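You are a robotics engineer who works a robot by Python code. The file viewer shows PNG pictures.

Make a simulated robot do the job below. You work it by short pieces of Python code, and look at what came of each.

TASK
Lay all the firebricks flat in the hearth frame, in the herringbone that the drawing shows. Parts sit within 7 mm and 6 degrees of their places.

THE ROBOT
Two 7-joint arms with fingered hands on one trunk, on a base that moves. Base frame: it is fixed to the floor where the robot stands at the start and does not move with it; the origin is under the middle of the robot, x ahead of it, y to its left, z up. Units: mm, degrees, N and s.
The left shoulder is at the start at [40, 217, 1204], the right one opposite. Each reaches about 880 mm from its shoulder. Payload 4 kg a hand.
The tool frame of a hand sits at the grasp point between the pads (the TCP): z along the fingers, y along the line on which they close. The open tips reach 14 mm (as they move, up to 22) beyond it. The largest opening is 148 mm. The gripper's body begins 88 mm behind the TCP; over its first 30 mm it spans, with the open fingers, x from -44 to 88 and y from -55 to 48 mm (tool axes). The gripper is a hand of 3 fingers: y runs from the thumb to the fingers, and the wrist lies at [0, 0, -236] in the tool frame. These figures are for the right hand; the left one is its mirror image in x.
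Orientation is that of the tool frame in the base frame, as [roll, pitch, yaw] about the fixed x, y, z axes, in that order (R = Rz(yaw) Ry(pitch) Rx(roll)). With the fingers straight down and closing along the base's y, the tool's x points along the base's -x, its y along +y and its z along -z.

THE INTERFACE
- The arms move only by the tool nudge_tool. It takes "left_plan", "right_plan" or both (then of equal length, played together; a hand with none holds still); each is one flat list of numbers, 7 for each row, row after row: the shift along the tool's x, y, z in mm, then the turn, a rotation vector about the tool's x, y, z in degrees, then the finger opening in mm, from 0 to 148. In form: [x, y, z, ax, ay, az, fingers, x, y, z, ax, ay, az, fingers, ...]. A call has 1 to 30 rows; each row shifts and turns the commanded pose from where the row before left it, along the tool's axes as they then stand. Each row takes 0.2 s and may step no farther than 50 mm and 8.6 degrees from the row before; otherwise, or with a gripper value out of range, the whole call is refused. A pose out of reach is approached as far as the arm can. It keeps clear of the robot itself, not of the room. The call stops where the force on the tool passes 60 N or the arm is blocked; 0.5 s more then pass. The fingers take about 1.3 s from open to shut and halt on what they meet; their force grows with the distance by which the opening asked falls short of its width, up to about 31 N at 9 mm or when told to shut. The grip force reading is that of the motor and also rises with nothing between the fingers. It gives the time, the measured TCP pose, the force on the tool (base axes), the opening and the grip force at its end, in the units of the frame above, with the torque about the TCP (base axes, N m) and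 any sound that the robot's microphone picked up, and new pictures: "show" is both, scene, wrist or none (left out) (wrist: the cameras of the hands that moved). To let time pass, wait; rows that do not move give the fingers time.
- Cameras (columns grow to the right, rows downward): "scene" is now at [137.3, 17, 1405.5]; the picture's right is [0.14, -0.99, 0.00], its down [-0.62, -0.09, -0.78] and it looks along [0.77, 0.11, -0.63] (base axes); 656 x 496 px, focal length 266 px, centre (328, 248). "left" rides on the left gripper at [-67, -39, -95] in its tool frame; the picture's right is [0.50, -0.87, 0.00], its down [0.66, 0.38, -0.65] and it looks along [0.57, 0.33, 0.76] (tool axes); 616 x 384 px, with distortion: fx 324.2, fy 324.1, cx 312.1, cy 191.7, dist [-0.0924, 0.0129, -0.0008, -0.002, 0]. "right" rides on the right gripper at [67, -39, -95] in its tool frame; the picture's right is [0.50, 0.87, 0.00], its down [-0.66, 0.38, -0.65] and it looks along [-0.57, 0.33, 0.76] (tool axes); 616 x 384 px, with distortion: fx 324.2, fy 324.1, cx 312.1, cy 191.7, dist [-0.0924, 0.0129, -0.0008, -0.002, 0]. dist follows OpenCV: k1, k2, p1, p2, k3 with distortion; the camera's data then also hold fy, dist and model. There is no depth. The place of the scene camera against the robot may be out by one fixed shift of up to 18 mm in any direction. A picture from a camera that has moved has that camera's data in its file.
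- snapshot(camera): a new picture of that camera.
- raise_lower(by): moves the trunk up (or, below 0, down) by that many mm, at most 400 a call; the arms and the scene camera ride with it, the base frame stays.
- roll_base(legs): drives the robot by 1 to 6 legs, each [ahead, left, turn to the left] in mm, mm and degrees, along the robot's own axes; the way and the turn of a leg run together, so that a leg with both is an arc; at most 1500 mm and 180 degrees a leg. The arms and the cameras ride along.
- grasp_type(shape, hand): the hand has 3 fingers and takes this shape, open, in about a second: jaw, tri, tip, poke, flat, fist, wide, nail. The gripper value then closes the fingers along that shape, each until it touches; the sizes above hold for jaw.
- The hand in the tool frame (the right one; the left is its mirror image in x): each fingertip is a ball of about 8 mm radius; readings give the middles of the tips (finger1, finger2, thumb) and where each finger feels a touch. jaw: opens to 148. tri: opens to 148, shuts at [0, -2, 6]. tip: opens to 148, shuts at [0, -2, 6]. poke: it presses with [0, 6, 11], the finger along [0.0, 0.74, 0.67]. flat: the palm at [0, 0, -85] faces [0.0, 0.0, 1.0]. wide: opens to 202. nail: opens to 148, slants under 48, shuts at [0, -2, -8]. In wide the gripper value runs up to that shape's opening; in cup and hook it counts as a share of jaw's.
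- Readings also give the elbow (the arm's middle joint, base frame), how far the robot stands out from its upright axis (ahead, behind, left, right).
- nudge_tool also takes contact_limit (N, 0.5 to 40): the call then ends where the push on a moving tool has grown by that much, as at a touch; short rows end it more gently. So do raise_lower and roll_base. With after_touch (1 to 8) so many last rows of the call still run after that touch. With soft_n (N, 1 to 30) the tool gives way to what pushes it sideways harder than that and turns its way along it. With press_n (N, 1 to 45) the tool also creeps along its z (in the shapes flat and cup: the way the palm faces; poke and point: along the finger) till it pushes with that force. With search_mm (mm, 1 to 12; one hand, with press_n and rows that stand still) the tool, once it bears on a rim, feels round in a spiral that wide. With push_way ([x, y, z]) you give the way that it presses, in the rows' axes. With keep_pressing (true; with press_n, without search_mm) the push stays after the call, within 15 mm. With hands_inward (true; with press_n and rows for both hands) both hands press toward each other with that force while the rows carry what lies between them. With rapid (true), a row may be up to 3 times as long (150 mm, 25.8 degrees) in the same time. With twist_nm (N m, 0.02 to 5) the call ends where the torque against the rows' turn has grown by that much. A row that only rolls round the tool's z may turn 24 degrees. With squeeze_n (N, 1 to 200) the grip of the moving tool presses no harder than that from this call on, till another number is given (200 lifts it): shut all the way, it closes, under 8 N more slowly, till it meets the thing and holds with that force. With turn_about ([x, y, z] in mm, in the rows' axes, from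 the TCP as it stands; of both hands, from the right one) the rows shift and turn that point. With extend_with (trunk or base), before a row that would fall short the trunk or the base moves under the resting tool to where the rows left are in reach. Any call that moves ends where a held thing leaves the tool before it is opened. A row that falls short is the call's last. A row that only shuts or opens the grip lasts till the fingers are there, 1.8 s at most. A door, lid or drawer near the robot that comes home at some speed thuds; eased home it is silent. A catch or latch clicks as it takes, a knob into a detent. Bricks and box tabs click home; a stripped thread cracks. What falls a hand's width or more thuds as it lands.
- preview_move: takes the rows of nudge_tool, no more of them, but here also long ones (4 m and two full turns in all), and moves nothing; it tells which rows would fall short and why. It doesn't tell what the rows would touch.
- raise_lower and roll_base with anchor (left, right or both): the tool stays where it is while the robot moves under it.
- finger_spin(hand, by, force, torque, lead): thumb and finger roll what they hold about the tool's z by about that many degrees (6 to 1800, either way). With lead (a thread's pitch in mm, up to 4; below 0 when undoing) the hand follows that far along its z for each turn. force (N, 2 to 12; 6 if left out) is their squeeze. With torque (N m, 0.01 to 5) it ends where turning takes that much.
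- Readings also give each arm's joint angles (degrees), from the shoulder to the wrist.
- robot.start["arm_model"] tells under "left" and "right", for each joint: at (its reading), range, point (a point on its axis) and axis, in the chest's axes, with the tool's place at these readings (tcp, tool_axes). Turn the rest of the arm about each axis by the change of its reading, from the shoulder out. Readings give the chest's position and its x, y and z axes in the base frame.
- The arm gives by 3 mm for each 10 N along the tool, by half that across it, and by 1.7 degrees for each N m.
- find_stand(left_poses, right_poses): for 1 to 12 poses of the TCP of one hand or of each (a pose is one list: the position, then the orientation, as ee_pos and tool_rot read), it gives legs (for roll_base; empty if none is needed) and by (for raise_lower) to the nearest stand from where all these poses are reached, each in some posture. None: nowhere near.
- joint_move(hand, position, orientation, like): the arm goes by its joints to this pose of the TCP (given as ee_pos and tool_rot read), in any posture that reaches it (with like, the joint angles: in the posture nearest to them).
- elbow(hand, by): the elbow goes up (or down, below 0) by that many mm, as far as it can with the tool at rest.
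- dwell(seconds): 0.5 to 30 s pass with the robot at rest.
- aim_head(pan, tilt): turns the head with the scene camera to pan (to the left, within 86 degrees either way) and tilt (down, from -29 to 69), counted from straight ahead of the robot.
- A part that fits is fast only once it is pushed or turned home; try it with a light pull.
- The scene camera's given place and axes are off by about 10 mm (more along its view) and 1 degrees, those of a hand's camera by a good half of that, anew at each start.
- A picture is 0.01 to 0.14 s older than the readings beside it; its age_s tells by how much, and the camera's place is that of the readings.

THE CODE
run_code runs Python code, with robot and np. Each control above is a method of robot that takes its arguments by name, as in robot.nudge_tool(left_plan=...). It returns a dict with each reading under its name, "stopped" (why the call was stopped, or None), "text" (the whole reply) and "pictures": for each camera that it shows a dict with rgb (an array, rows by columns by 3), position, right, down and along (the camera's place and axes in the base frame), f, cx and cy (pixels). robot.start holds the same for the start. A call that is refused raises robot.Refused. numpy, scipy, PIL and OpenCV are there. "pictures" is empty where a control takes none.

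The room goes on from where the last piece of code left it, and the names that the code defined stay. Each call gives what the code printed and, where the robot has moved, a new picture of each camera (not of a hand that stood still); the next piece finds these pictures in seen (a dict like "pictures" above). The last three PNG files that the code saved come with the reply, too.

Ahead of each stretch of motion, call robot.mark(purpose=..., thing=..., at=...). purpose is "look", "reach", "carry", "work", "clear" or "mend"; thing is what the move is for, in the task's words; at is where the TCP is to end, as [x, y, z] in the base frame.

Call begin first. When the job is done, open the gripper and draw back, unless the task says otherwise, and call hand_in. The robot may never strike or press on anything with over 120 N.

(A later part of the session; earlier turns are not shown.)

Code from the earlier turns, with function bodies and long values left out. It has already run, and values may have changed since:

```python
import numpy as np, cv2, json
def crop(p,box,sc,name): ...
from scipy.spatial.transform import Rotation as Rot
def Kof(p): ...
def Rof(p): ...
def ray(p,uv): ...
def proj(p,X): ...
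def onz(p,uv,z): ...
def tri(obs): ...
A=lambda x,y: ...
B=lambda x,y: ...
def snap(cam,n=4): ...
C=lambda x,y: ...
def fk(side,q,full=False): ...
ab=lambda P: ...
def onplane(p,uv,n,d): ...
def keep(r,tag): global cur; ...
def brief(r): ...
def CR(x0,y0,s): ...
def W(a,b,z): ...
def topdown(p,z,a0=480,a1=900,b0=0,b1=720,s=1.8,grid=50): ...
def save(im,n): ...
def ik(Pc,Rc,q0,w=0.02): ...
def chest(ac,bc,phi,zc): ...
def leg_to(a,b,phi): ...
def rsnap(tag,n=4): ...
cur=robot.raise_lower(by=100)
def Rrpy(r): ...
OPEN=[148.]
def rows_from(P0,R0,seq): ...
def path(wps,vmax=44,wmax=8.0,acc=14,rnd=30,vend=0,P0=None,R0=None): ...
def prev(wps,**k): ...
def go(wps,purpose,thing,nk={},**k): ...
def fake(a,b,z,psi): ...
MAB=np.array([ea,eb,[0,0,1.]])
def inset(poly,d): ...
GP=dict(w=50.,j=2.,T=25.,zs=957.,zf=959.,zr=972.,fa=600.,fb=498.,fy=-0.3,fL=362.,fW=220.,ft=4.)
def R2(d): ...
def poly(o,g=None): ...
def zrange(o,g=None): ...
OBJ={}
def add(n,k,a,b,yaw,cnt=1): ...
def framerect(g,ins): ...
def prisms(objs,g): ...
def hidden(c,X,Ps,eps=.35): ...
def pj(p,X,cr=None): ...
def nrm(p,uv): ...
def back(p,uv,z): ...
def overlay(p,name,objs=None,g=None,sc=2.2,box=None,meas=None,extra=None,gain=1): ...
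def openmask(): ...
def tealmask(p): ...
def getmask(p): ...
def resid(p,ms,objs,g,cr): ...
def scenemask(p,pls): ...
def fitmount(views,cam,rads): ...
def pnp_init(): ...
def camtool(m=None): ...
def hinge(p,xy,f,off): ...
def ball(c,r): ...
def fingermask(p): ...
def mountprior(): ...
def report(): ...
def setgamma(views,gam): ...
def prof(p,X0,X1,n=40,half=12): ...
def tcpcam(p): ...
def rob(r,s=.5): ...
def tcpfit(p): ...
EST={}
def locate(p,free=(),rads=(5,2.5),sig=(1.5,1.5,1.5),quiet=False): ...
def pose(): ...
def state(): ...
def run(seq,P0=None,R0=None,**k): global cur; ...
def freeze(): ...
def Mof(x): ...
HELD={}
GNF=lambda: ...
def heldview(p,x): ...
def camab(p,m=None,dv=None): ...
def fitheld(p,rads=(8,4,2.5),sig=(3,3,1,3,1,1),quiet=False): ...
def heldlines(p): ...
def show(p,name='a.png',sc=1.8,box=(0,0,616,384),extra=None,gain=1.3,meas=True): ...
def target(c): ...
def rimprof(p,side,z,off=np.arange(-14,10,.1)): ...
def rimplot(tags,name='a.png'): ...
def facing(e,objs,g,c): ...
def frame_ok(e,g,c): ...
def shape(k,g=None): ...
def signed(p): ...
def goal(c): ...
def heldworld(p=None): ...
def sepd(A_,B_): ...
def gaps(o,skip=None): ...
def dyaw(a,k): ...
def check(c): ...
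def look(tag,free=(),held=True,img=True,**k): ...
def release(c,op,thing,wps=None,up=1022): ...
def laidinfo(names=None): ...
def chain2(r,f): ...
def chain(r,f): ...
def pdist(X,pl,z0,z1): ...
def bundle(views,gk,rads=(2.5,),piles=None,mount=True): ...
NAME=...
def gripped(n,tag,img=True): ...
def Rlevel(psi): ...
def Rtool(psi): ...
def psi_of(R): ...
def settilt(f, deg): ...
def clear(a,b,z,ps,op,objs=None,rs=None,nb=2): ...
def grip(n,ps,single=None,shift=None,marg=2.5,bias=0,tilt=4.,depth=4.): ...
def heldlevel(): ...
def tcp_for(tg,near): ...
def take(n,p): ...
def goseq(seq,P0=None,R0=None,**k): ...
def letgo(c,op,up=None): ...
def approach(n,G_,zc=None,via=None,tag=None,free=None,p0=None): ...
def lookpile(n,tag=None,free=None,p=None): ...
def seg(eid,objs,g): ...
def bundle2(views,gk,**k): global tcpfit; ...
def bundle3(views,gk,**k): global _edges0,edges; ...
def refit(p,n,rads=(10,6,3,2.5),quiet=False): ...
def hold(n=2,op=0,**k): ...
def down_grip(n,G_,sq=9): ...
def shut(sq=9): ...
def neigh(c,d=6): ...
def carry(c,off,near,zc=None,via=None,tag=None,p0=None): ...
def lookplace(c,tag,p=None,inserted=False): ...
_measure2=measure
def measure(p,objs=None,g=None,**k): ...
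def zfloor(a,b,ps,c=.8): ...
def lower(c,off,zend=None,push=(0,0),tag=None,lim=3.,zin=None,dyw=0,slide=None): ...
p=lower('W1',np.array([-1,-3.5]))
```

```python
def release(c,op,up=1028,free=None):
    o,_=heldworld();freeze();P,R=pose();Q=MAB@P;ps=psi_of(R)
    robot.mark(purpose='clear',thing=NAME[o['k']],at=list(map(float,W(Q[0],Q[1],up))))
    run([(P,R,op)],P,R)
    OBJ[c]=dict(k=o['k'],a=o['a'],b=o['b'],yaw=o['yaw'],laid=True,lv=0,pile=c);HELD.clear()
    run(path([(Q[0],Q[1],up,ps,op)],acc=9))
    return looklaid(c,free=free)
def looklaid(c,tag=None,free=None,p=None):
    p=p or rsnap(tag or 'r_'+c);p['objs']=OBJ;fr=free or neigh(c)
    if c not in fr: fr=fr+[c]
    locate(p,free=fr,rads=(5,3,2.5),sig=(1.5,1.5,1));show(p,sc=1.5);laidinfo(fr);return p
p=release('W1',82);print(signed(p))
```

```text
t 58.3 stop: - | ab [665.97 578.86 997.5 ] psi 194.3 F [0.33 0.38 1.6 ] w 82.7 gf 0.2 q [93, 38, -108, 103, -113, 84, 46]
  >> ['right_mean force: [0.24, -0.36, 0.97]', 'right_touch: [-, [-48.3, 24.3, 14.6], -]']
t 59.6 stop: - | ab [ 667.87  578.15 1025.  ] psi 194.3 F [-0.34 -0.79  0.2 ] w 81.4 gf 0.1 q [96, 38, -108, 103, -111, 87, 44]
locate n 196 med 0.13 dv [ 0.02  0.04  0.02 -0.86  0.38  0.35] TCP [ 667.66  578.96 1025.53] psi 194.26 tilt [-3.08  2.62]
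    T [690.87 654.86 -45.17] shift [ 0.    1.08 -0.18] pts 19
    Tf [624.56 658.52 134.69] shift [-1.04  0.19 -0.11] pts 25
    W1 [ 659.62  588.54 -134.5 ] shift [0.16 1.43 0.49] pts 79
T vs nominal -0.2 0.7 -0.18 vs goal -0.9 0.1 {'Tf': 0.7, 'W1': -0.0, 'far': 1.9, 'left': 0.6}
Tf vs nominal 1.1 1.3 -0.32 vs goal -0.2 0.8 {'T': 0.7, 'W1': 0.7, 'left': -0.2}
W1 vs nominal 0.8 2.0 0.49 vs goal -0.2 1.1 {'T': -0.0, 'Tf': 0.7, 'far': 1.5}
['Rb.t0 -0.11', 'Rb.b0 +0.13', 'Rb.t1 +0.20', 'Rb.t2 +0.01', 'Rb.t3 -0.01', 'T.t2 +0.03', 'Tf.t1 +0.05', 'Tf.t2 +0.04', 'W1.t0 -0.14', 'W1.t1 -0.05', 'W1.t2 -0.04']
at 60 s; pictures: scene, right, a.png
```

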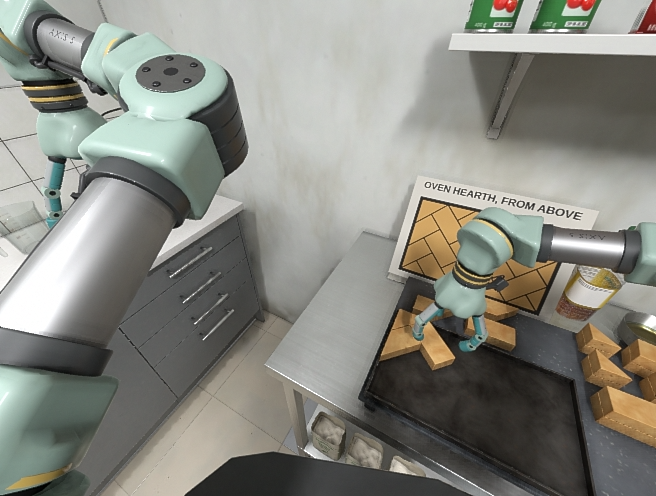

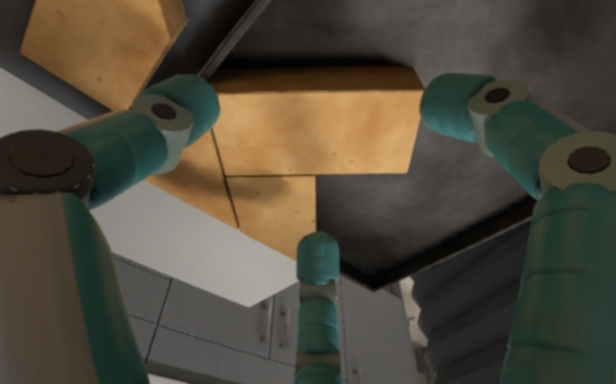

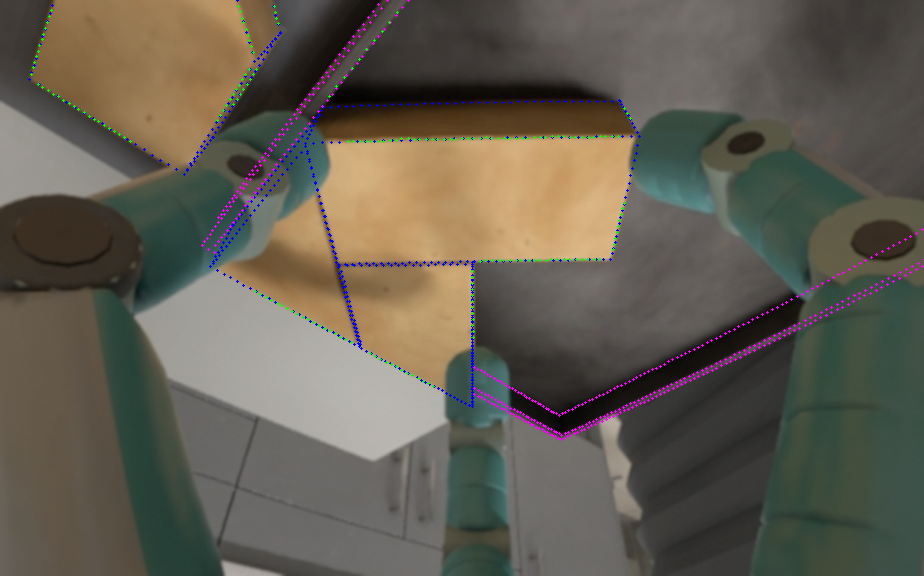

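```python
G_=grip('td1',135,marg=4,depth=4.5);print(np.array(G_),clear(*G_))
p=approach('td1',G_,zc=1050);print(signed(p))
```

```text
[ 821.98  274.82 1008.19  135.9    36.13] [[(3.8, 'td1'), (11.4, 'tc1')], [(3.8, 'td1'), (15.7, 'td0')], [(4.0, 'td1'), (15.8, 'td0')]]
t 62.7 stop: - | ab [ 823.46  272.48 1029.1 ] psi 135.8 F [ 0.62 -0.48 -0.2 ] w 36.7 gf 0.1 q [97, 60, -111, 68, -108, 92, 44]
refit td1 [823.33 275.13 -90.  ] shift [ 1.05  0.61 -0.89] n 39 med 0.08 [('t1', 16), ('t2', 23)]
locate n 261 med 0.28 dv [ 0.03  0.01  0.02  0.08 -0.02 -0.33] TCP [ 824.21  272.56 1028.46] psi 135.88 tilt [0.09 0.08]
['Wb0.b2 +0.51', 'tc1.t0 -0.08', 'tc1.t1 -0.60', 'td0.b1 +0.65', 'td1.t1 -0.00', 'td1.t2 +0.03', 'Wd0.t0 -1.37', 'Wd0.t1 +0.39', 'Wd0.b1 -1.03', 'Wd0.t2 +1.01', 'Wd0.t3 +0.40', 'Rb.t1 +0.12', 'Rb.t3 +2.14', 'Rd.t1 +0.60', 'Rd.b1 -0.00', 'Rd.t3 -0.02']
at 63 s; pictures: scene, right, a.png
```

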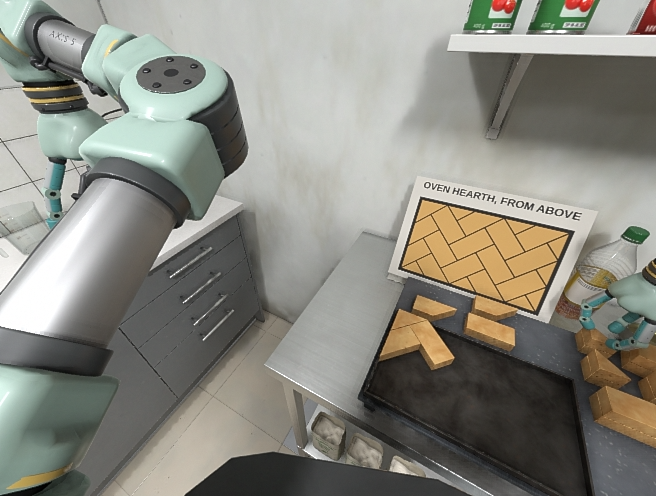

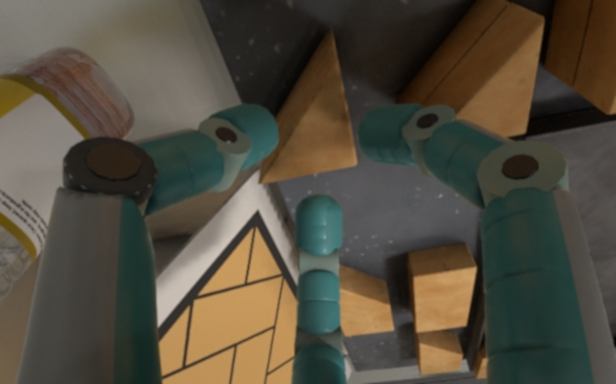

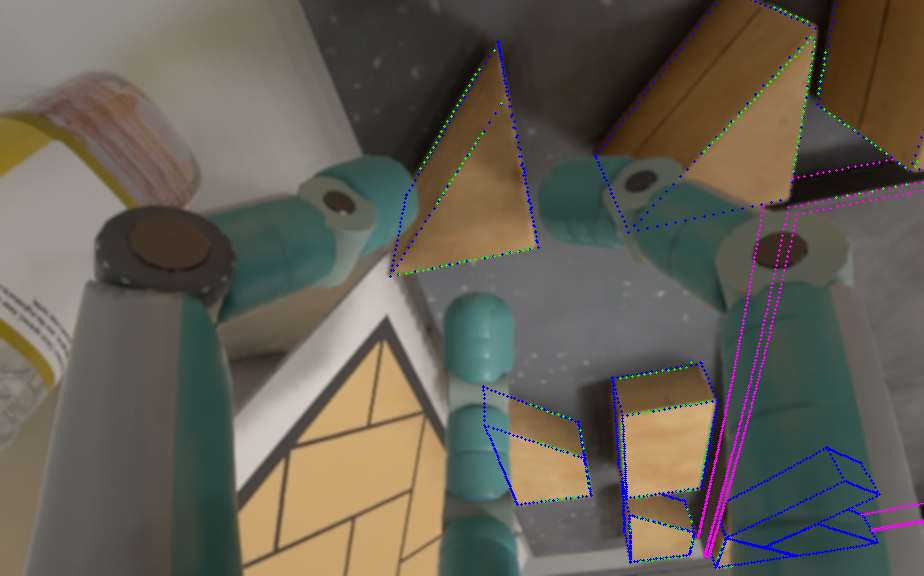

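```python
G_=grip('td1',135,marg=4,depth=4.5)
if down_grip('td1',G_,sq=8):
    gripped('td1','g_td1',img=False);print(heldlevel())
    p=carry('s1',(-1.5,-5),180,zc=1045)
```

```text
t 64.3 stop: - | ab [ 822.21  278.65 1008.  ] psi 135.2 F [-0.06 -0.22  0.6 ] w 37.0 gf 0.2 q [94, 60, -110, 68, -108, 89, 46]
t 66.8 stop: - | ab [ 821.3   279.07 1008.7 ] psi 135.2 F [-0.31  0.03  0.  ] w 26.7 gf 8.4 q [94, 60, -110, 68, -108, 89, 46]
  >> ['right_mean force: [-0.09, -0.02, 0.13]', 'right_touch: [[14.6, 7.3, 4.9], [-13.3, 5.4, 5.1], [0.0, -14.0, 5.2]]']
tips [[18.3, 10.5, 4.5], [-17.0, 11.0, 5.7], [-0.1, -18.9, 5.2]]
held [  0.79  -0.36 -25.27 135.25  -0.22   0.69] change [ 1.22 -0.36  0.53  0.25 -0.22  0.69] sd [0.47 0.63 0.7  0.69 0.63 0.51] n 76 med 0.21 [('t0', 10), ('b0', 10), ('t1', 18), ('b1', 23), ('t2', 15)]
locate n 178 med 0.26 dv [-0.02  0.01  0.01 -0.11 -0.31 -0.16] TCP [ 821.49  278.77 1008.24] psi 135.18 tilt [-0.09  0.13]
(array([  0.79,  -0.36, -25.27]), np.float64(135.25209077468082))
t 70.5 stop: - | ab [ 697.15  562.12 1016.7 ] psi 179.6 F [-0.75  0.14 -0.3 ] w 25.3 gf 8.0 q [96, 38, -108, 100, -115, 89, 55]
  >> ['right_touch: [[14.0, 6.0, 5.3], [-14.2, 5.8, 5.4], [0.6, -13.4, 6.5]]']
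held [  0.09  -1.35 -25.69 133.75  -0.18  -0.02] change [-0.69 -0.99 -0.42 -1.5   0.03 -0.71] sd [0.4  0.66 0.75 0.77 0.81 0.46] n 79 med 0.23 [('t0', 11), ('b0', 11), ('t1', 18), ('b1', 23), ('t2', 16)]
locate n 155 med 0.17 dv [ 0.01 -0.    0.02  0.08  0.03  0.21] TCP [ 697.41  562.51 1016.46] psi 179.63 tilt [ 0.14 -0.26]
    T [691.5  654.82 -45.13] shift [ 0.62 -0.04  0.03] pts 21
    W1 [ 659.81  588.35 -134.52] shift [ 0.19 -0.18 -0.02] pts 16
piece-goal da -0.3 db -6.1 dyaw -1.62 | bottom 30.0 over floor | tilt [-0.13  0.08] gaps {'W1': 5.9, 'far': 0.6}
T vs nominal 0.4 0.6 -0.14 vs goal -0.3 0.1 {'Tf': 1.1, 'W1': 0.4, 'far': 1.3, 'left': 0.6}
W1 vs nominal 1.0 1.8 0.47 vs goal -0.0 0.9 {'T': 0.4, 'Tf': 1.0, 'far': 1.3}
tips [[18.0, 10.8, 5.3], [-18.0, 9.7, 5.5], [0.2, -19.9, 5.0]]
at 71 s; pictures: scene, right, a.png
```

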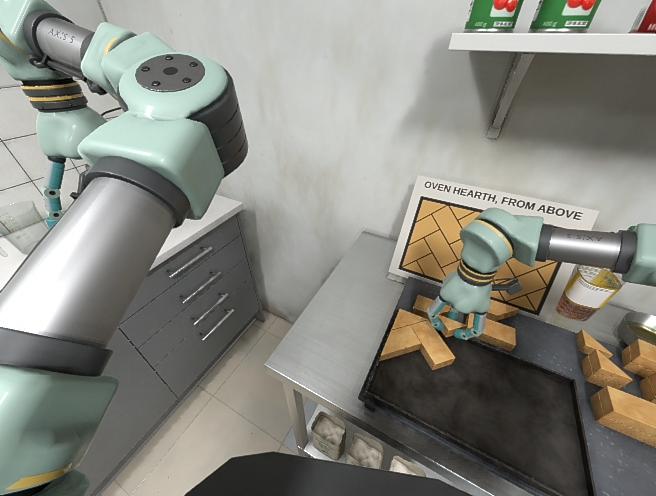

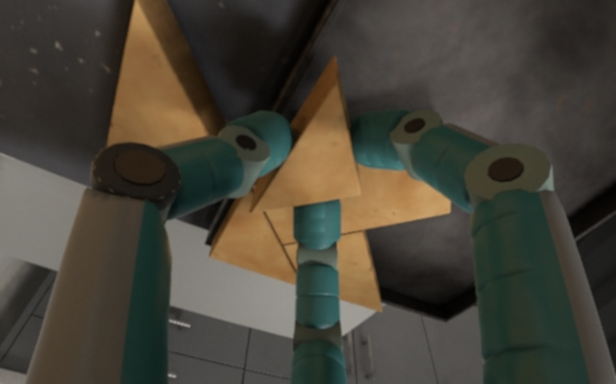

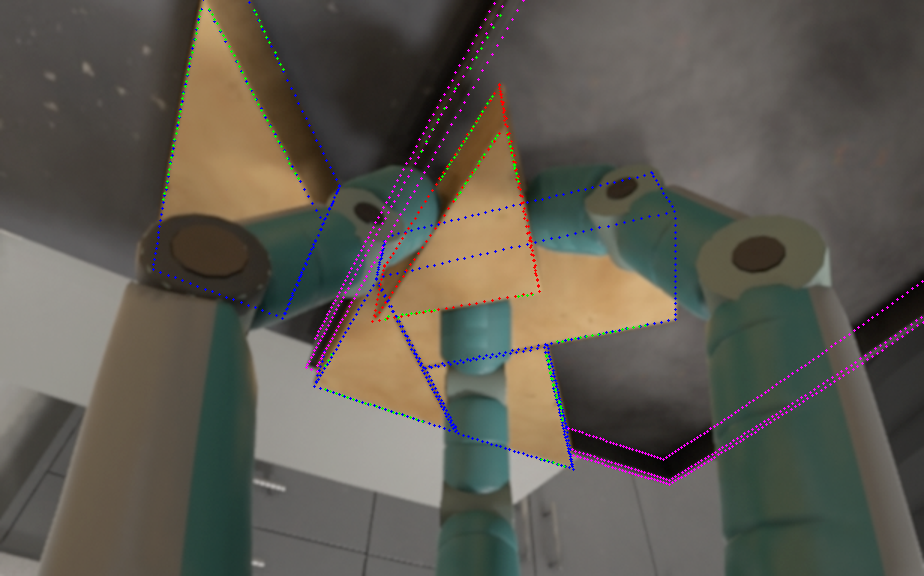

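```python
EXP={}
_run1=run
def run(seq,P0=None,R0=None,**k):
    r=_run1(seq,P0,R0,**k)
    if not cur['stopped']: EXP.update(t=cur['time_s'],P=seq[-1][0],R=seq[-1][1])
    return r
BETA=[.6]
def base():
    """pose that rows start from: between the planned and the measured one"""
    P,R=pose()
    if EXP.get('t')!=cur['time_s']: return P,R
    b=BETA[0];return EXP['P']+b*(P-EXP['P']),Rot.from_rotvec(b*Rot.from_matrix(R@EXP['R'].T).as_rotvec()).as_matrix()@EXP['R']
def rebase():
    P,R=pose();d=MAB@(P-EXP['P']) if EXP.get('t')==cur['time_s'] else None
    if d is not None: print('stop error',d,'psi %.2f'%((psi_of(R)-psi_of(EXP['R'])+180)%360-180))
    P,R=base();EST.update(t=cur['time_s'],P=P,R=R);EXP.clear()
def path(wps,vmax=44,wmax=8.0,acc=14,dec=7,rnd=30,vend=0,P0=None,R0=None):
    if P0 is None: P0,R0=pose()
    p0=psi_of(R0); p0+=360*np.round((wps[0][3]-p0)/360)
    K=np.array([list(ab(P0)[0])+[p0,OPEN[0]]]+[list(w) for w in wps],float)
    def ln(d): return np.maximum(np.linalg.norm(np.atleast_2d(d)[:,:3],axis=1),np.abs(np.atleast_2d(d)[:,3])*vmax/wmax*1.03)
    pts=[K[0]]
    for i in range(1,len(K)-1):
        d0=K[i-1]-K[i];d1=K[i+1]-K[i];l0=ln(d0)[0];l1=ln(d1)[0]
        rr=rnd[i-1] if hasattr(rnd,'__len__') else rnd
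        r=min(rr,l0*(.5 if i>1 else .95),l1*(.5 if i<len(K)-2 else .95)); A_=K[i]+d0*r/max(l0,1e-9);B_=K[i]+d1*r/max(l1,1e-9)
        for t in np.linspace(0,1,12): pts.append((1-t)**2*A_+2*t*(1-t)*K[i]+t*t*B_)
    pts.append(K[-1]);pts=np.array(pts)
    s=np.r_[0,np.cumsum(ln(np.diff(pts,axis=0))+1e-6)];Lt=s[-1];n=1
    while True:
        v=np.minimum(np.minimum(acc*(np.arange(n)+.7),vend+dec*(np.arange(n)[::-1]+.4)),vmax)
        if v.sum()>=Lt: break
        n+=1
    ss=np.cumsum(v)*Lt/v.sum();Q=np.array([np.interp(ss,s,pts[:,j]) for j in range(5)]).T
    E0=Rot.from_matrix(R0@Rtool(p0).T).as_rotvec();w=np.clip((ss/Lt-.1)/.7,0,1) if Lt>80 else ss/Lt
    return [(W(*q[:3]),Rot.from_rotvec(E0*(1-x)).as_matrix()@Rtool(q[3]),q[4]) for q,x in zip(Q,w)]
_lower0,_down0,_carry0,_appr0,_rel0=lower,down_grip,carry,approach,release
def lower(*a,**k): rebase();return _lower0(*a,**k)
def down_grip(*a,**k): rebase();return _down0(*a,**k)
def carry(*a,**k): rebase();return _carry0(*a,**k)
def approach(*a,**k): rebase();return _appr0(*a,**k)
def hold(n=2,op=0,**k):
    P,R=pose();e=dict(EXP);was=e.get('t')==cur['time_s'];r=run([(P,R,op)]*n,**k)
    if was: EXP.update(P=e['P'],R=e['R'])
    return r
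EXP.update(t=cur['time_s'],P=W(697.1,563.6,1016.7),R=Rtool(179.75))
p=lower('s1',np.array([0,-3.5]),push=(-.3,0))
```

```text
stop error [ 0.31 -1.09 -0.24] psi -0.12
end [697.56 568.52] 1000.0999999999967 in 1008.9873044872427 drop 13.6
t 71.9 stop: - | ab [697.81 568.5  999.3 ] psi 181.2 F [-0.24  0.15  1.6 ] w 26.2 gf 8.0 q [93, 37, -108, 98, -115, 87, 54]
  >> ['right_touch: [[14.3, 6.5, 5.0], [-14.0, 7.6, 6.9], [-0.2, -13.8, 5.7]]']
held [  0.36  -1.3  -25.59 134.47  -0.29  -0.01] change [ 0.27  0.05  0.1   0.72 -0.11  0.01] sd [0.33 0.46 0.36 0.55 0.38 0.38] n 43 med 0.22 [('t0', 11), ('t1', 17), ('t2', 15)]
locate n 166 med 0.13 dv [ 0.01 -0.    0.    0.37 -0.21  0.51] TCP [698.38 568.81 999.56] psi 181.17 tilt [-0.15  0.11]
    T [692.09 654.61 -45.03] shift [ 0.59 -0.21  0.1 ] pts 27
    W1 [ 660.    588.16 -134.53] shift [ 0.19 -0.19 -0.01] pts 18
piece-goal da 0.2 db 0.3 dyaw 0.63 | bottom 13.2 over floor | tilt [ 0.16 -0.4 ] gaps {'T': 3.1, 'W1': 1.9, 'far': 0.7}
T vs nominal 1.0 0.4 -0.05 vs goal 0.3 -0.1 {'Tf': 1.3, 'W1': 0.8, 'far': 0.8, 'left': 0.9}
W1 vs nominal 1.2 1.7 0.46 vs goal 0.2 0.7 {'T': 0.8, 'Tf': 1.3, 'far': 1.1}
tips [[18.0, 10.8, 5.3], [-17.4, 10.1, 4.8], [0.4, -18.9, 6.4]]
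at 72 s; pictures: scene, right, a.png
```

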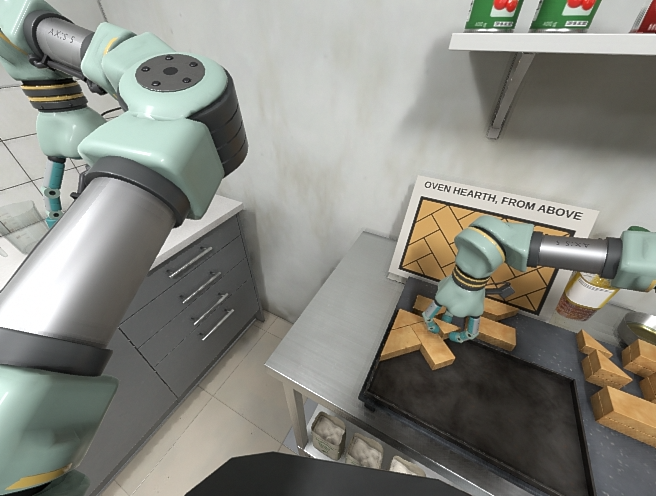

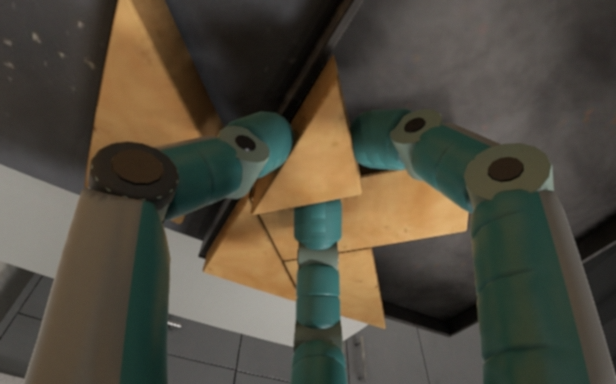

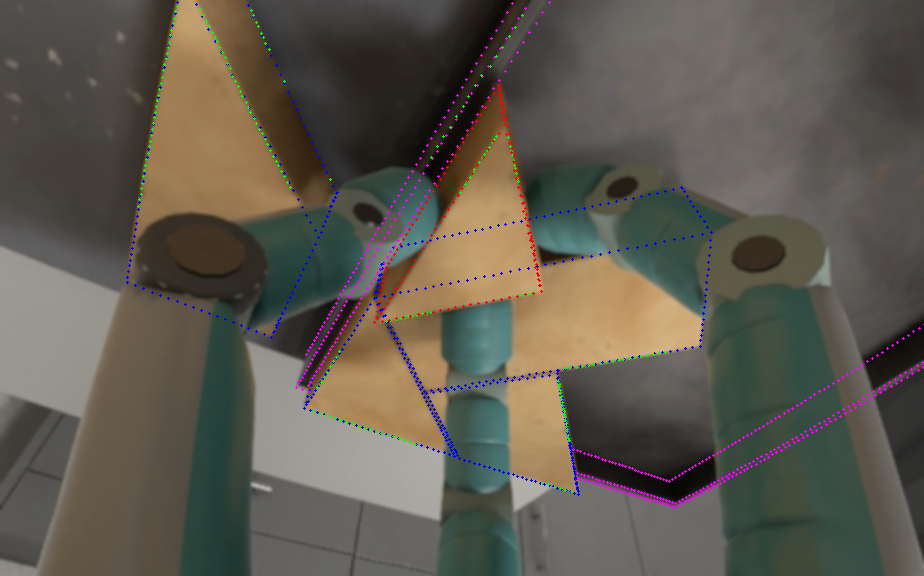

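```python
GP['zf']=961.3
p=release('s1',38);print(signed(p))
```

```text
t 73.0 stop: - | ab [697.49 567.62 998.1 ] psi 181.2 F [ 0.28 -0.35  2.5 ] w 35.1 gf 0.0 q [93, 37, -108, 98, -115, 87, 54]
  >> ['right_mean force: [0.39, -0.47, 1.97]', 'right_touch: [-, [-20.2, 12.0, 13.0], -]']
t 74.2 stop: - | ab [ 698.6   569.09 1027.9 ] psi 181.2 F [-0.77 -0.68 -0.6 ] w 36.7 gf 0.0 q [96, 37, -108, 99, -114, 90, 53]
locate n 247 med 0.14 dv [ 0.01  0.02  0.01 -0.23  0.23 -0.12] TCP [ 698.54  569.97 1028.09] psi 181.24 tilt [ 0.03 -0.26]
    T [691.88 654.86 -45.01] shift [-0.21  0.25  0.02] pts 26
    W1 [ 659.66  588.5  -134.43] shift [-0.35  0.34  0.1 ] pts 35
    s1 [697.07 569.14 -45.09] shift [-0.85 -1.01 -0.73] pts 58
T vs nominal 0.8 0.7 -0.02 vs goal 0.1 0.1 {'Tf': 1.3, 'W1': 0.8, 's1': 4.3, 'far': 1.0, 'left': 0.7}
W1 vs nominal 0.9 2.0 0.56 vs goal -0.2 1.1 {'T': 0.8, 'Tf': 0.7, 's1': 2.5, 'far': 1.5}
s1 vs nominal -0.1 0.3 -0.10 vs goal -0.7 -0.7 {'T': 4.3, 'W1': 2.5, 'far': 1.8}
['Rb.t1 -0.04', 'Rb.b1 +0.11', 'Rb.t2 +0.04', 'T.t1 -0.04', 'T.t2 +0.00', 'Tf.t1 -0.05', 'Tf.t2 +0.31', 'Tf.b2 +0.35', 'W1.t0 -0.10', 'W1.t2 -0.03', 's1.t0 -0.05', 's1.t1 -0.08', 's1.t2 -0.16']
at 74 s; pictures: scene, right, a.png
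```

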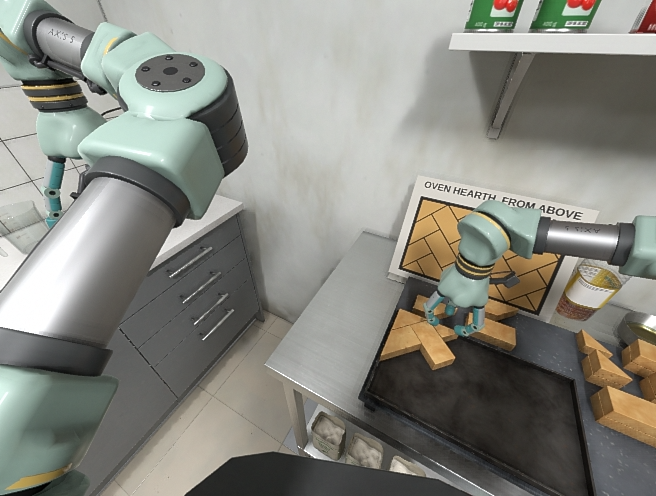

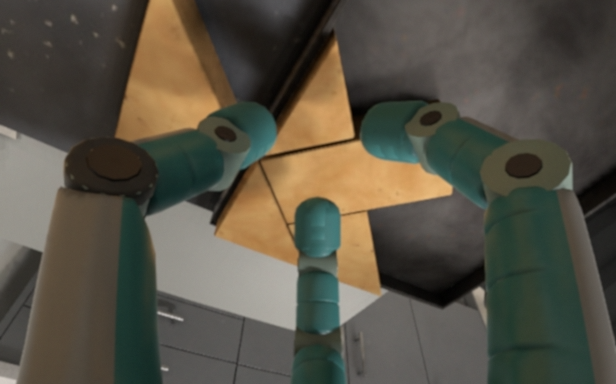

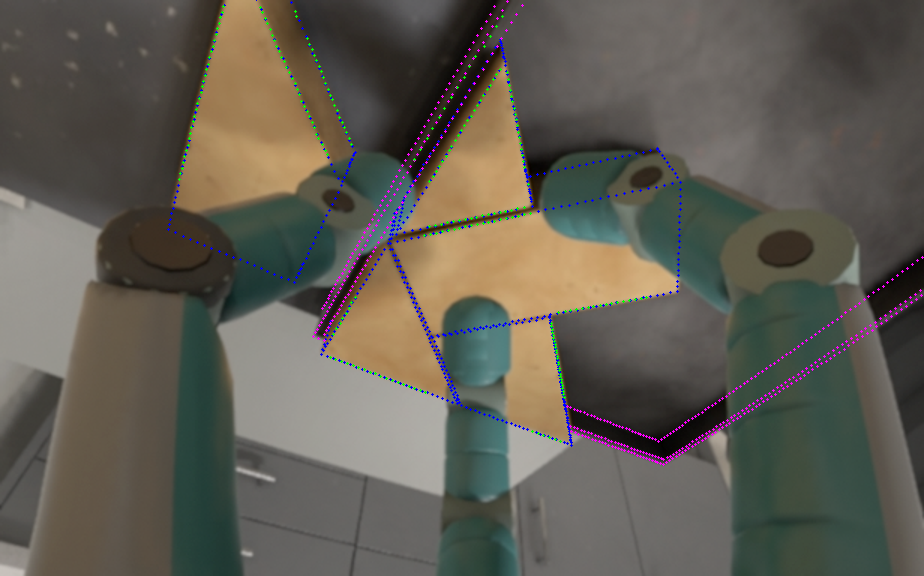

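```python
_zf0=zfloor
def zfloor(a,b,ps,c=1.5): return _zf0(a,b,ps,c)
G_=grip('L1',180);print(np.array(G_),clear(*G_))
p=approach('L1',G_,zc=1048);print(signed(p))
```

```text
[ 518.22   88.71 1005.71  180.22   76.  ] [[(2.4, 'L1'), (11.5, 'L0')], [(2.4, 'L1'), (11.5, 'L0')], [(2.4, 'L1'), (15.6, 'L0')]]
stop error [0.16 1.16 0.09] psi 0.07
t 78.7 stop: - | ab [ 518.53   86.24 1028.5 ] psi 180.2 F [0.88 0.19 0.5 ] w 74.4 gf 0.0 q [106, 122, -105, 119, -134, 108, -16]
refit L1 [530.17  82.28 -89.91] shift [-0.    0.03 -0.13] n 135 med 0.17 [('t0', 50), ('t1', 41), ('v1', 3), ('t2', 15), ('v2', 4), ('t3', 22)]
locate n 226 med 0.26 dv [-0.02  0.   -0.01  0.09 -0.97  0.49] TCP [ 518.88   84.81 1029.22] psi 180.18 tilt [4.11 0.08]
['L0.b1 +0.88', 'L1.t0 -0.06', 'L1.t1 -0.01', 'L1.t2 -0.07', 'L1.t3 -0.03', 'Ra.t0 -1.11', 'Ra.t1 -0.13', 'Ra.t2 +0.37', 'Wa1.t0 +0.28']
at 79 s; pictures: scene, right, a.png
```

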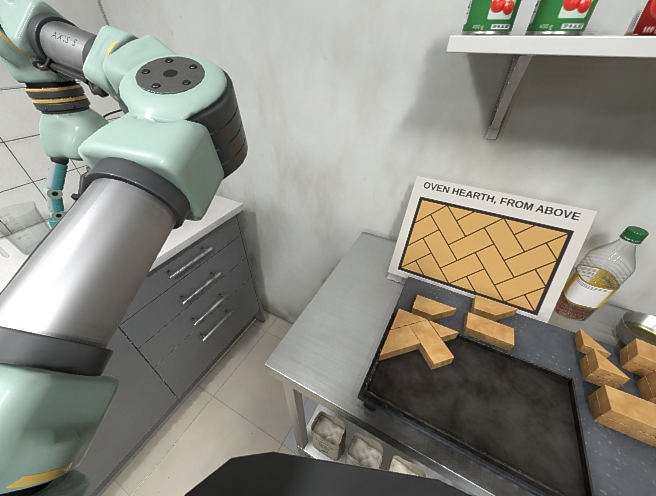

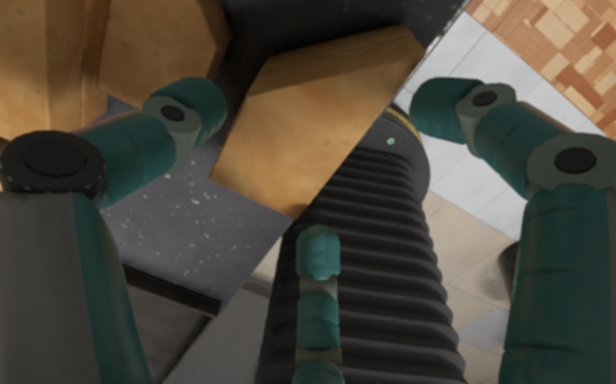

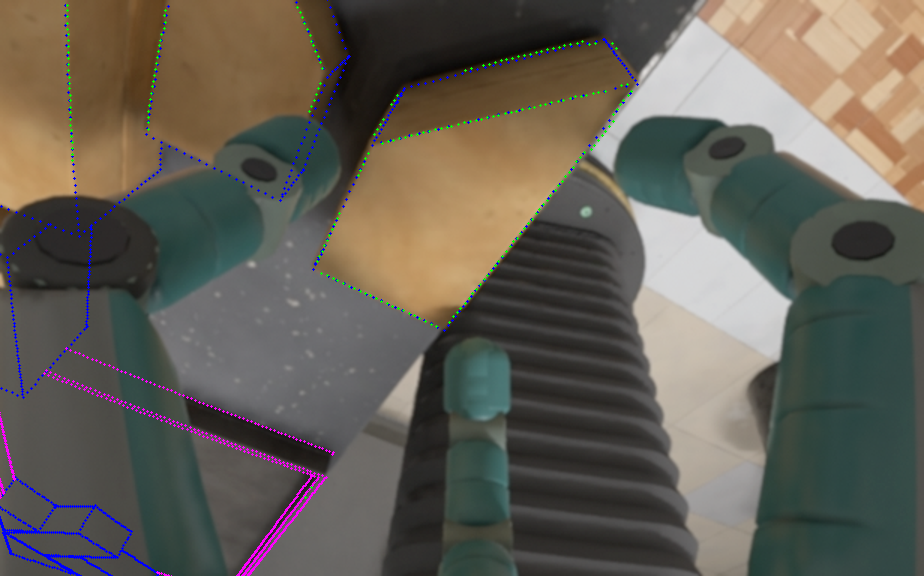

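```python
BETA[0]=.5
G_=grip('L1',180)
if down_grip('L1',G_):
    gripped('L1','g_L1',img=False);print(heldlevel(),'aim',G_)
    p=carry('Ta',(-1,-5),225,zc=1045)
```

```text
stop error [ 0.66 -3.9  -0.47] psi -0.04
t 80.4 stop: - | ab [ 516.87   89.16 1004.8 ] psi 180.2 F [-0.5  -0.52  0.3 ] w 74.4 gf 0.0 q [108, 123, -111, 119, -135, 104, -14]
t 81.9 stop: - | ab [ 518.14   89.43 1002.2 ] psi 180.2 F [-0.48  0.82 -0.1 ] w 60.8 gf 9.1 q [108, 123, -111, 119, -135, 104, -14]
  >> ['right_mean force: [0.09, -0.07, -0.1]', 'right_touch: [[25.2, 11.5, 5.2], [-26.1, 12.3, 4.7], [0.0, -37.1, 5.4]]']
tips [[25.0, 17.2, 3.6], [-25.4, 17.9, 4.1], [-0.2, -43.2, 6.6]]
held [-11.64   6.33 -21.63  90.4    0.63  -2.9 ] change [-1.38 -0.17  2.46  0.4   0.63  1.1 ] sd [0.18 0.19 0.36 0.3  0.44 0.51] n 216 med 0.3 [('t0', 29), ('t1', 67), ('b1', 60), ('v1', 7), ('t2', 17), ('v2', 2), ('t3', 34)]
locate n 59 med 0.17 dv [-0.    0.03 -0.   -0.63  0.04 -0.09] TCP [ 517.41   90.06 1002.59] psi 180.19 tilt [3.95 0.06]
(array([-13.12,   6.33, -20.77]), np.float64(90.37428424304348)) aim (np.float64(518.2430420574093), np.float64(88.81061297529429), np.float64(1005.7093270552422), np.float64(180.09336089852818), np.float64(76.0))
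stop error [-0.83  1.25 -2.42] psi 0.10
t 85.8 stop: - | ab [ 678.96  509.43 1012.6 ] psi 224.8 F [ 0.5   0.52 -1.  ] w 58.8 gf 8.8 q [100, 49, -114, 112, -117, 82, 15]
  >> ['right_touch: [[21.6, 11.2, 3.7], [-22.9, 10.7, 3.5], [-0.5, -38.4, 5.9]]']
held [-12.58   6.9  -21.61  89.5    1.5   -1.81] change [-0.94  0.56  0.02 -0.91  0.86  1.09] sd [0.13 0.18 0.35 0.35 0.42 0.58] n 212 med 0.29 [('t0', 25), ('t1', 68), ('b1', 60), ('v1', 7), ('t2', 16), ('v2', 2), ('t3', 34)]
locate n 128 med 0.24 dv [ 0.04 -0.02 -0.03  0.83  0.4   0.64] TCP [ 680.39  509.44 1013.31] psi 224.78 tilt [3.17 2.64]
    W1 [ 660.52  588.11 -134.41] shift [ 0.86 -0.39  0.02] pts 22
    s1 [697.07 569.14 -45.09] shift [0. 0. 0.] pts 0
piece-goal da 0.5 db -2.7 dyaw -0.83 | bottom 31.4 over floor | tilt [-2.94 -0.3 ] gaps {'W1': 3.0, 's1': 1.6, 'far': 0.3}
W1 vs nominal 1.7 1.6 0.58 vs goal 0.7 0.7 {'T': 0.4, 'Tf': 1.6, 's1': 1.6, 'far': 0.6}
s1 vs nominal -0.1 0.3 -0.10 vs goal -0.7 -0.7 {'T': 4.3, 'W1': 1.6, 'far': 1.8}
tips [[21.9, 16.9, 3.9], [-23.2, 17.1, 4.4], [-0.2, -43.2, 6.6]]
at 86 s; pictures: scene, right, a.png
```

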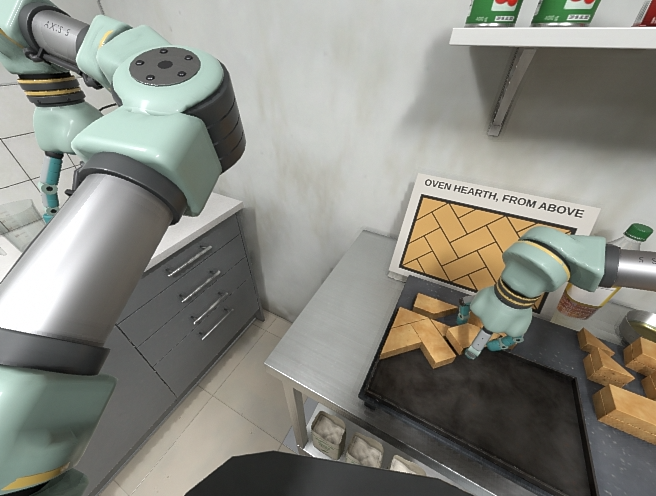

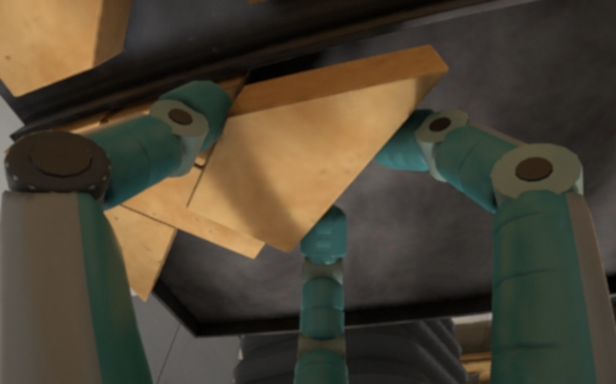

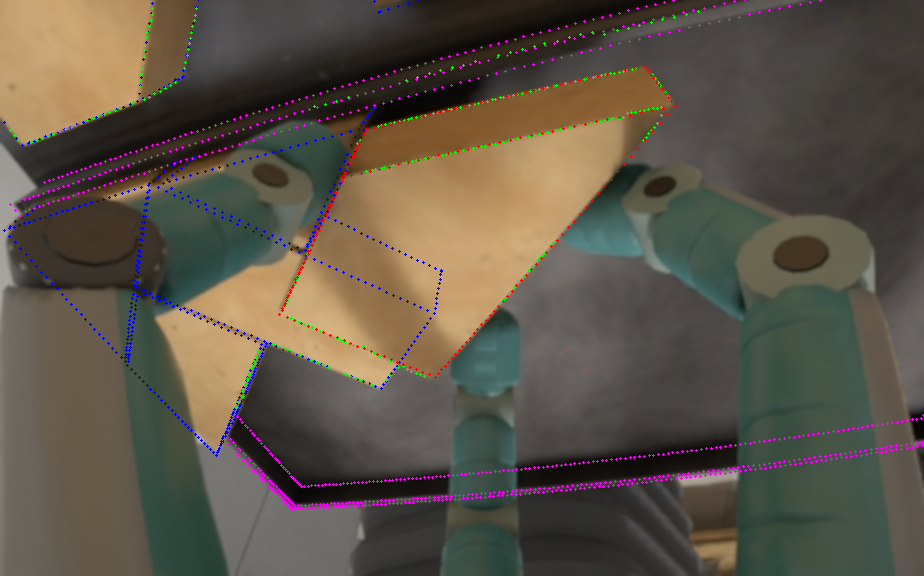

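```python
p=lower('Ta',np.array([-.5,-3.5]),push=(-.3,0))
```

```text
stop error [0.3  2.05 0.74] psi 0.15
end [679.82 511.88] 999.2999999999965 in 1004.4805222652857 drop 17.3
t 87.5 stop: - | ab [680.78 513.31 999.5 ] psi 225.5 F [ 0.04 -1.12 -2.  ] w 57.9 gf 9.1 q [98, 48, -114, 111, -117, 81, 15]
  >> ['right_touch: [[22.8, 11.1, 5.3], [-22.6, 11.8, 3.1], [0.8, -39.1, 6.4]]']
held [-12.46   6.58 -21.9   89.81   1.49  -1.97] change [ 0.12 -0.31 -0.29  0.32 -0.01 -0.16] sd [0.18 0.24 0.28 0.25 0.29 0.37] n 143 med 0.24 [('t0', 26), ('t1', 68), ('t2', 15), ('t3', 34)]
locate n 140 med 0.2 dv [ 0.01 -0.01  0.02 -0.05  0.18  0.05] TCP [ 680.7   513.26 1000.36] psi 225.53 tilt [2.8  2.89]
    W1 [ 660.14  588.17 -134.59] shift [-0.38  0.06 -0.18] pts 27
    s1 [697.07 569.14 -45.09] shift [0. 0. 0.] pts 0
piece-goal da 0.3 db 1.5 dyaw 0.25 | bottom 18.1 over floor | tilt [-2.49 -0.45] gaps {'W1': 0.7, 's1': -0.6, 'far': 0.5}
W1 vs nominal 1.3 1.7 0.40 vs goal 0.3 0.7 {'T': 0.7, 'Tf': 1.4, 's1': 1.9, 'far': 1.0}
s1 vs nominal -0.1 0.3 -0.10 vs goal -0.7 -0.7 {'T': 4.3, 'W1': 1.9, 'far': 1.8}
tips [[21.9, 16.9, 3.9], [-23.2, 17.1, 4.4], [-0.2, -43.2, 6.6]]
at 87 s; pictures: scene, right, a.png
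```

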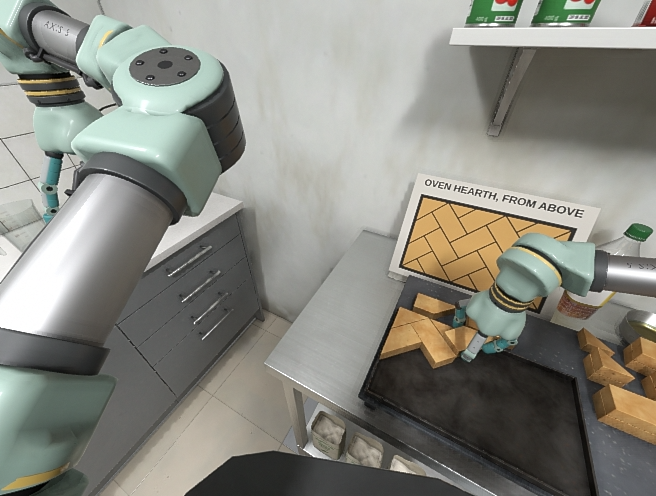

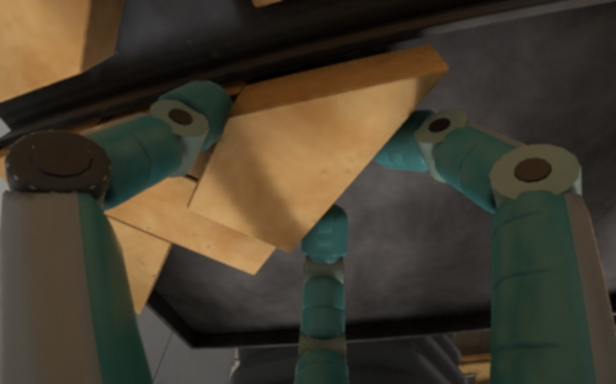

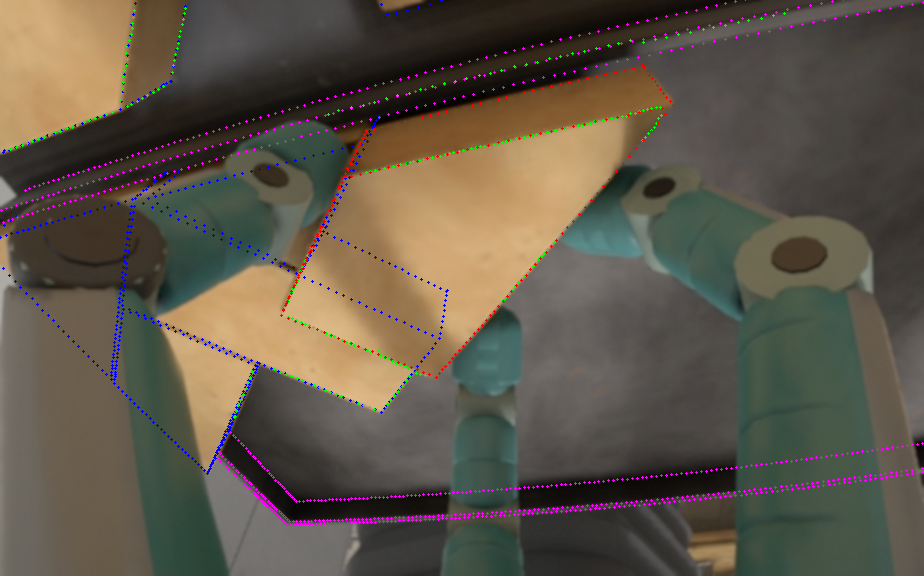

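```python
def nudge(da=0,db=0,dz=0,dps=0,n=2,**k):
    P,R=pose();Q=MAB@P;ps=psi_of(R);Rz=lambda d:Rot.from_euler('z',d,degrees=True).as_matrix()
    run([(P+W(da,db,dz)*i/n,Rz(dps*i/n)@R,OPEN[0]) for i in range(1,n+1)],**k)
def release(c,op,up=1028,free=None,pre=None):
    P0,R0=pose();P,R=P0,R0;seq=[]
    if pre is not None: P=P0+W(*pre);seq=[(P0+W(*pre)*.6,R,0),(P,R,0)];EST.update(P=P,R=R,t=cur['time_s'])
    o,_=heldworld();freeze();Q=MAB@P;ps=psi_of(R)
    robot.mark(purpose='clear',thing=NAME[o['k']],at=list(map(float,W(Q[0],Q[1],up))))
    run(seq+[(P,R,op)],P0,R0)
    OBJ[c]=dict(k=o['k'],a=o['a'],b=o['b'],yaw=o['yaw'],laid=True,lv=0,pile=c);HELD.clear()
    run(path([(Q[0],Q[1],up,ps,op)],acc=9))
    return looklaid(c,free=free)
p=release('Ta',82,pre=(-.7,-.5,-2));print(signed(p))
```

```text
t 89.1 stop: - | ab [678.15 512.22 998.1 ] psi 225.5 F [-0.42 -0.4   0.1 ] w 82.0 gf 0.0 q [98, 48, -114, 111, -118, 81, 15]
t 90.3 stop: - | ab [ 678.36  512.17 1026.5 ] psi 225.5 F [-0.43  0.11  0.1 ] w 81.4 gf 0.0 q [101, 49, -113, 112, -116, 84, 14]
locate n 256 med 0.1 dv [ 0.01  0.02  0.   -0.29 -0.04  0.3 ] TCP [ 678.85  513.09 1026.52] psi 225.46 tilt [2.84 2.92]
    W1 [ 660.42  588.48 -134.81] shift [ 0.28  0.31 -0.23] pts 31
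    s1 [697.65 570.09 -44.89] shift [0.58 0.95 0.19] pts 21
    Ta [693.99 516.67 -45.77] shift [-0.49 -1.46 -1.03] pts 92
W1 vs nominal 1.6 2.0 0.17 vs goal 0.6 1.1 {'T': 0.4, 'Tf': 1.6, 's1': 1.7, 'Ta': 1.1, 'far': 0.6}
s1 vs nominal 0.5 1.3 0.09 vs goal -0.1 0.2 {'T': 3.2, 'W1': 1.7, 'Ta': 2.0, 'far': 1.3}
Ta vs nominal -0.2 0.9 -0.78 vs goal -0.9 -0.4 {'W1': 1.1, 's1': 2.0, 'far': 1.7}
['Rb.t0 +0.03', 'Rb.t1 -0.05', 'Rb.b1 +0.06', 'Rb.t3 -0.06', 'Tf.t2 -0.03', 'Tf.b2 -1.26', 'W1.t0 +0.00', 'W1.t1 -0.01', 's1.t0 -0.10', 's1.t1 -0.01', 'Ta.t0 +0.00', 'Ta.t1 -0.00']
at 90 s; pictures: scene, right, a.png
```

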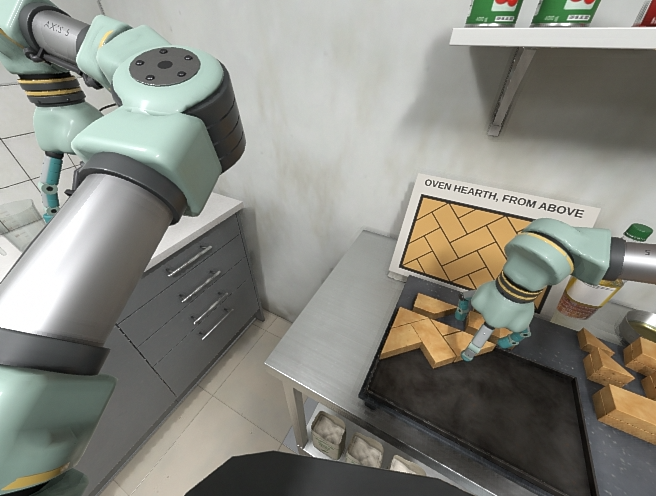

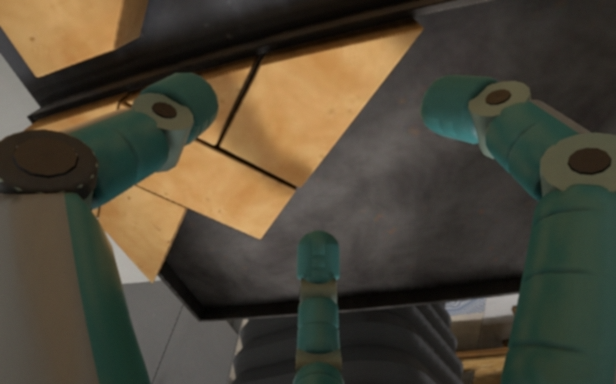

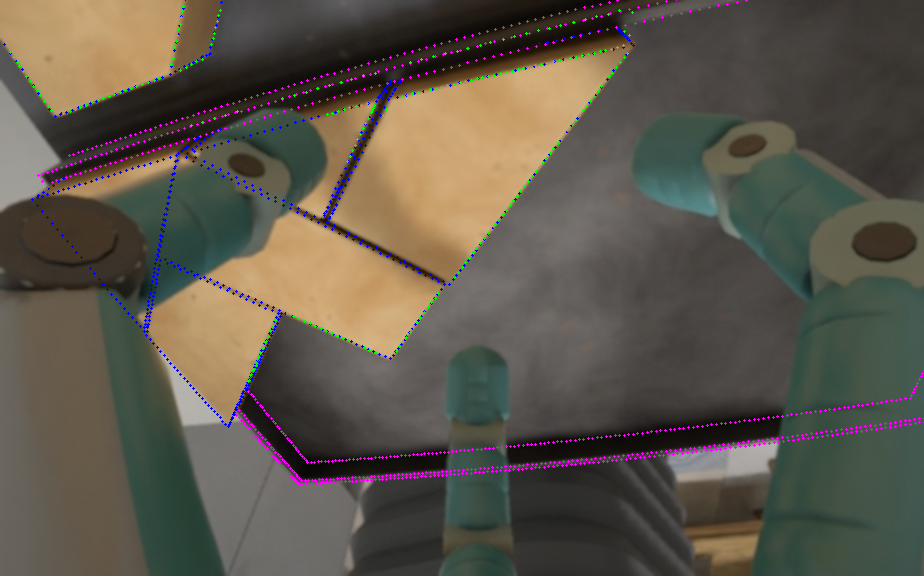

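```python
OBJ['Wc1']['yaw']=OBJ['Wc0']['yaw']=-100.5
for ps,sg in ((170,350),(230,170),(110,170),(350,170)):
    for sh in (-5,0,5):
        G_=grip('Wc1',ps,single=sg,shift=sh);print(sg,sh,np.array(G_),[[x for x in f if x[1]!='Wc1'][0] for f in clear(*G_)])
```

```text
350 -5 [ 811.4   168.41 1005.71  169.5    76.  ] [(11.5, 'Wc0'), (11.5, 'Wc0'), (15.6, 'Wc0')]
350 0 [ 810.49  163.49 1005.71  169.5    76.  ] [(11.5, 'Wc0'), (9.5, 'tb1'), (15.6, 'Wc0')]
350 5 [ 809.57  158.58 1005.71  169.5    76.  ] [(10.0, 'ta1'), (5.7, 'tb1'), (15.6, 'Wc0')]
170 -5 [ 834.83  164.07 1005.71  229.5    76.  ] [(11.5, 'Wc0'), (8.0, 'tb1'), (11.5, 'Wc0')]
170 0 [ 833.92  159.15 1005.71  229.5    76.  ] [(11.5, 'Wc0'), (10.5, 'tb1'), (11.5, 'Wc0')]
170 5 [ 833.01  154.23 1005.71  229.5    76.  ] [(11.5, 'Wc0'), (13.0, 'tb1'), (11.5, 'Wc0')]
170 -5 [ 834.83  164.07 1005.71  109.5    76.  ] [(8.0, 'tb1'), (11.5, 'Wc0'), (11.5, 'Wc0')]
170 0 [ 833.92  159.15 1005.71  109.5    76.  ] [(10.5, 'tb1'), (11.5, 'Wc0'), (11.5, 'Wc0')]
170 5 [ 833.01  154.23 1005.71  109.5    76.  ] [(13.0, 'tb1'), (11.5, 'Wc0'), (11.5, 'Wc0')]
170 -5 [ 834.83  164.07 1005.71  349.5    76.  ] [(11.5, 'Wc0'), (11.5, 'Wc0'), (9.9, 'tb1')]
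170 0 [ 833.92  159.15 1005.71  349.5    76.  ] [(11.5, 'Wc0'), (11.5, 'Wc0'), (12.6, 'tb1')]
170 5 [ 833.01  154.23 1005.71  349.5    76.  ] [(11.5, 'Wc0'), (11.5, 'Wc0'), (15.3, 'tb1')]
at 90 s; pictures: none, as the robot has not moved
```

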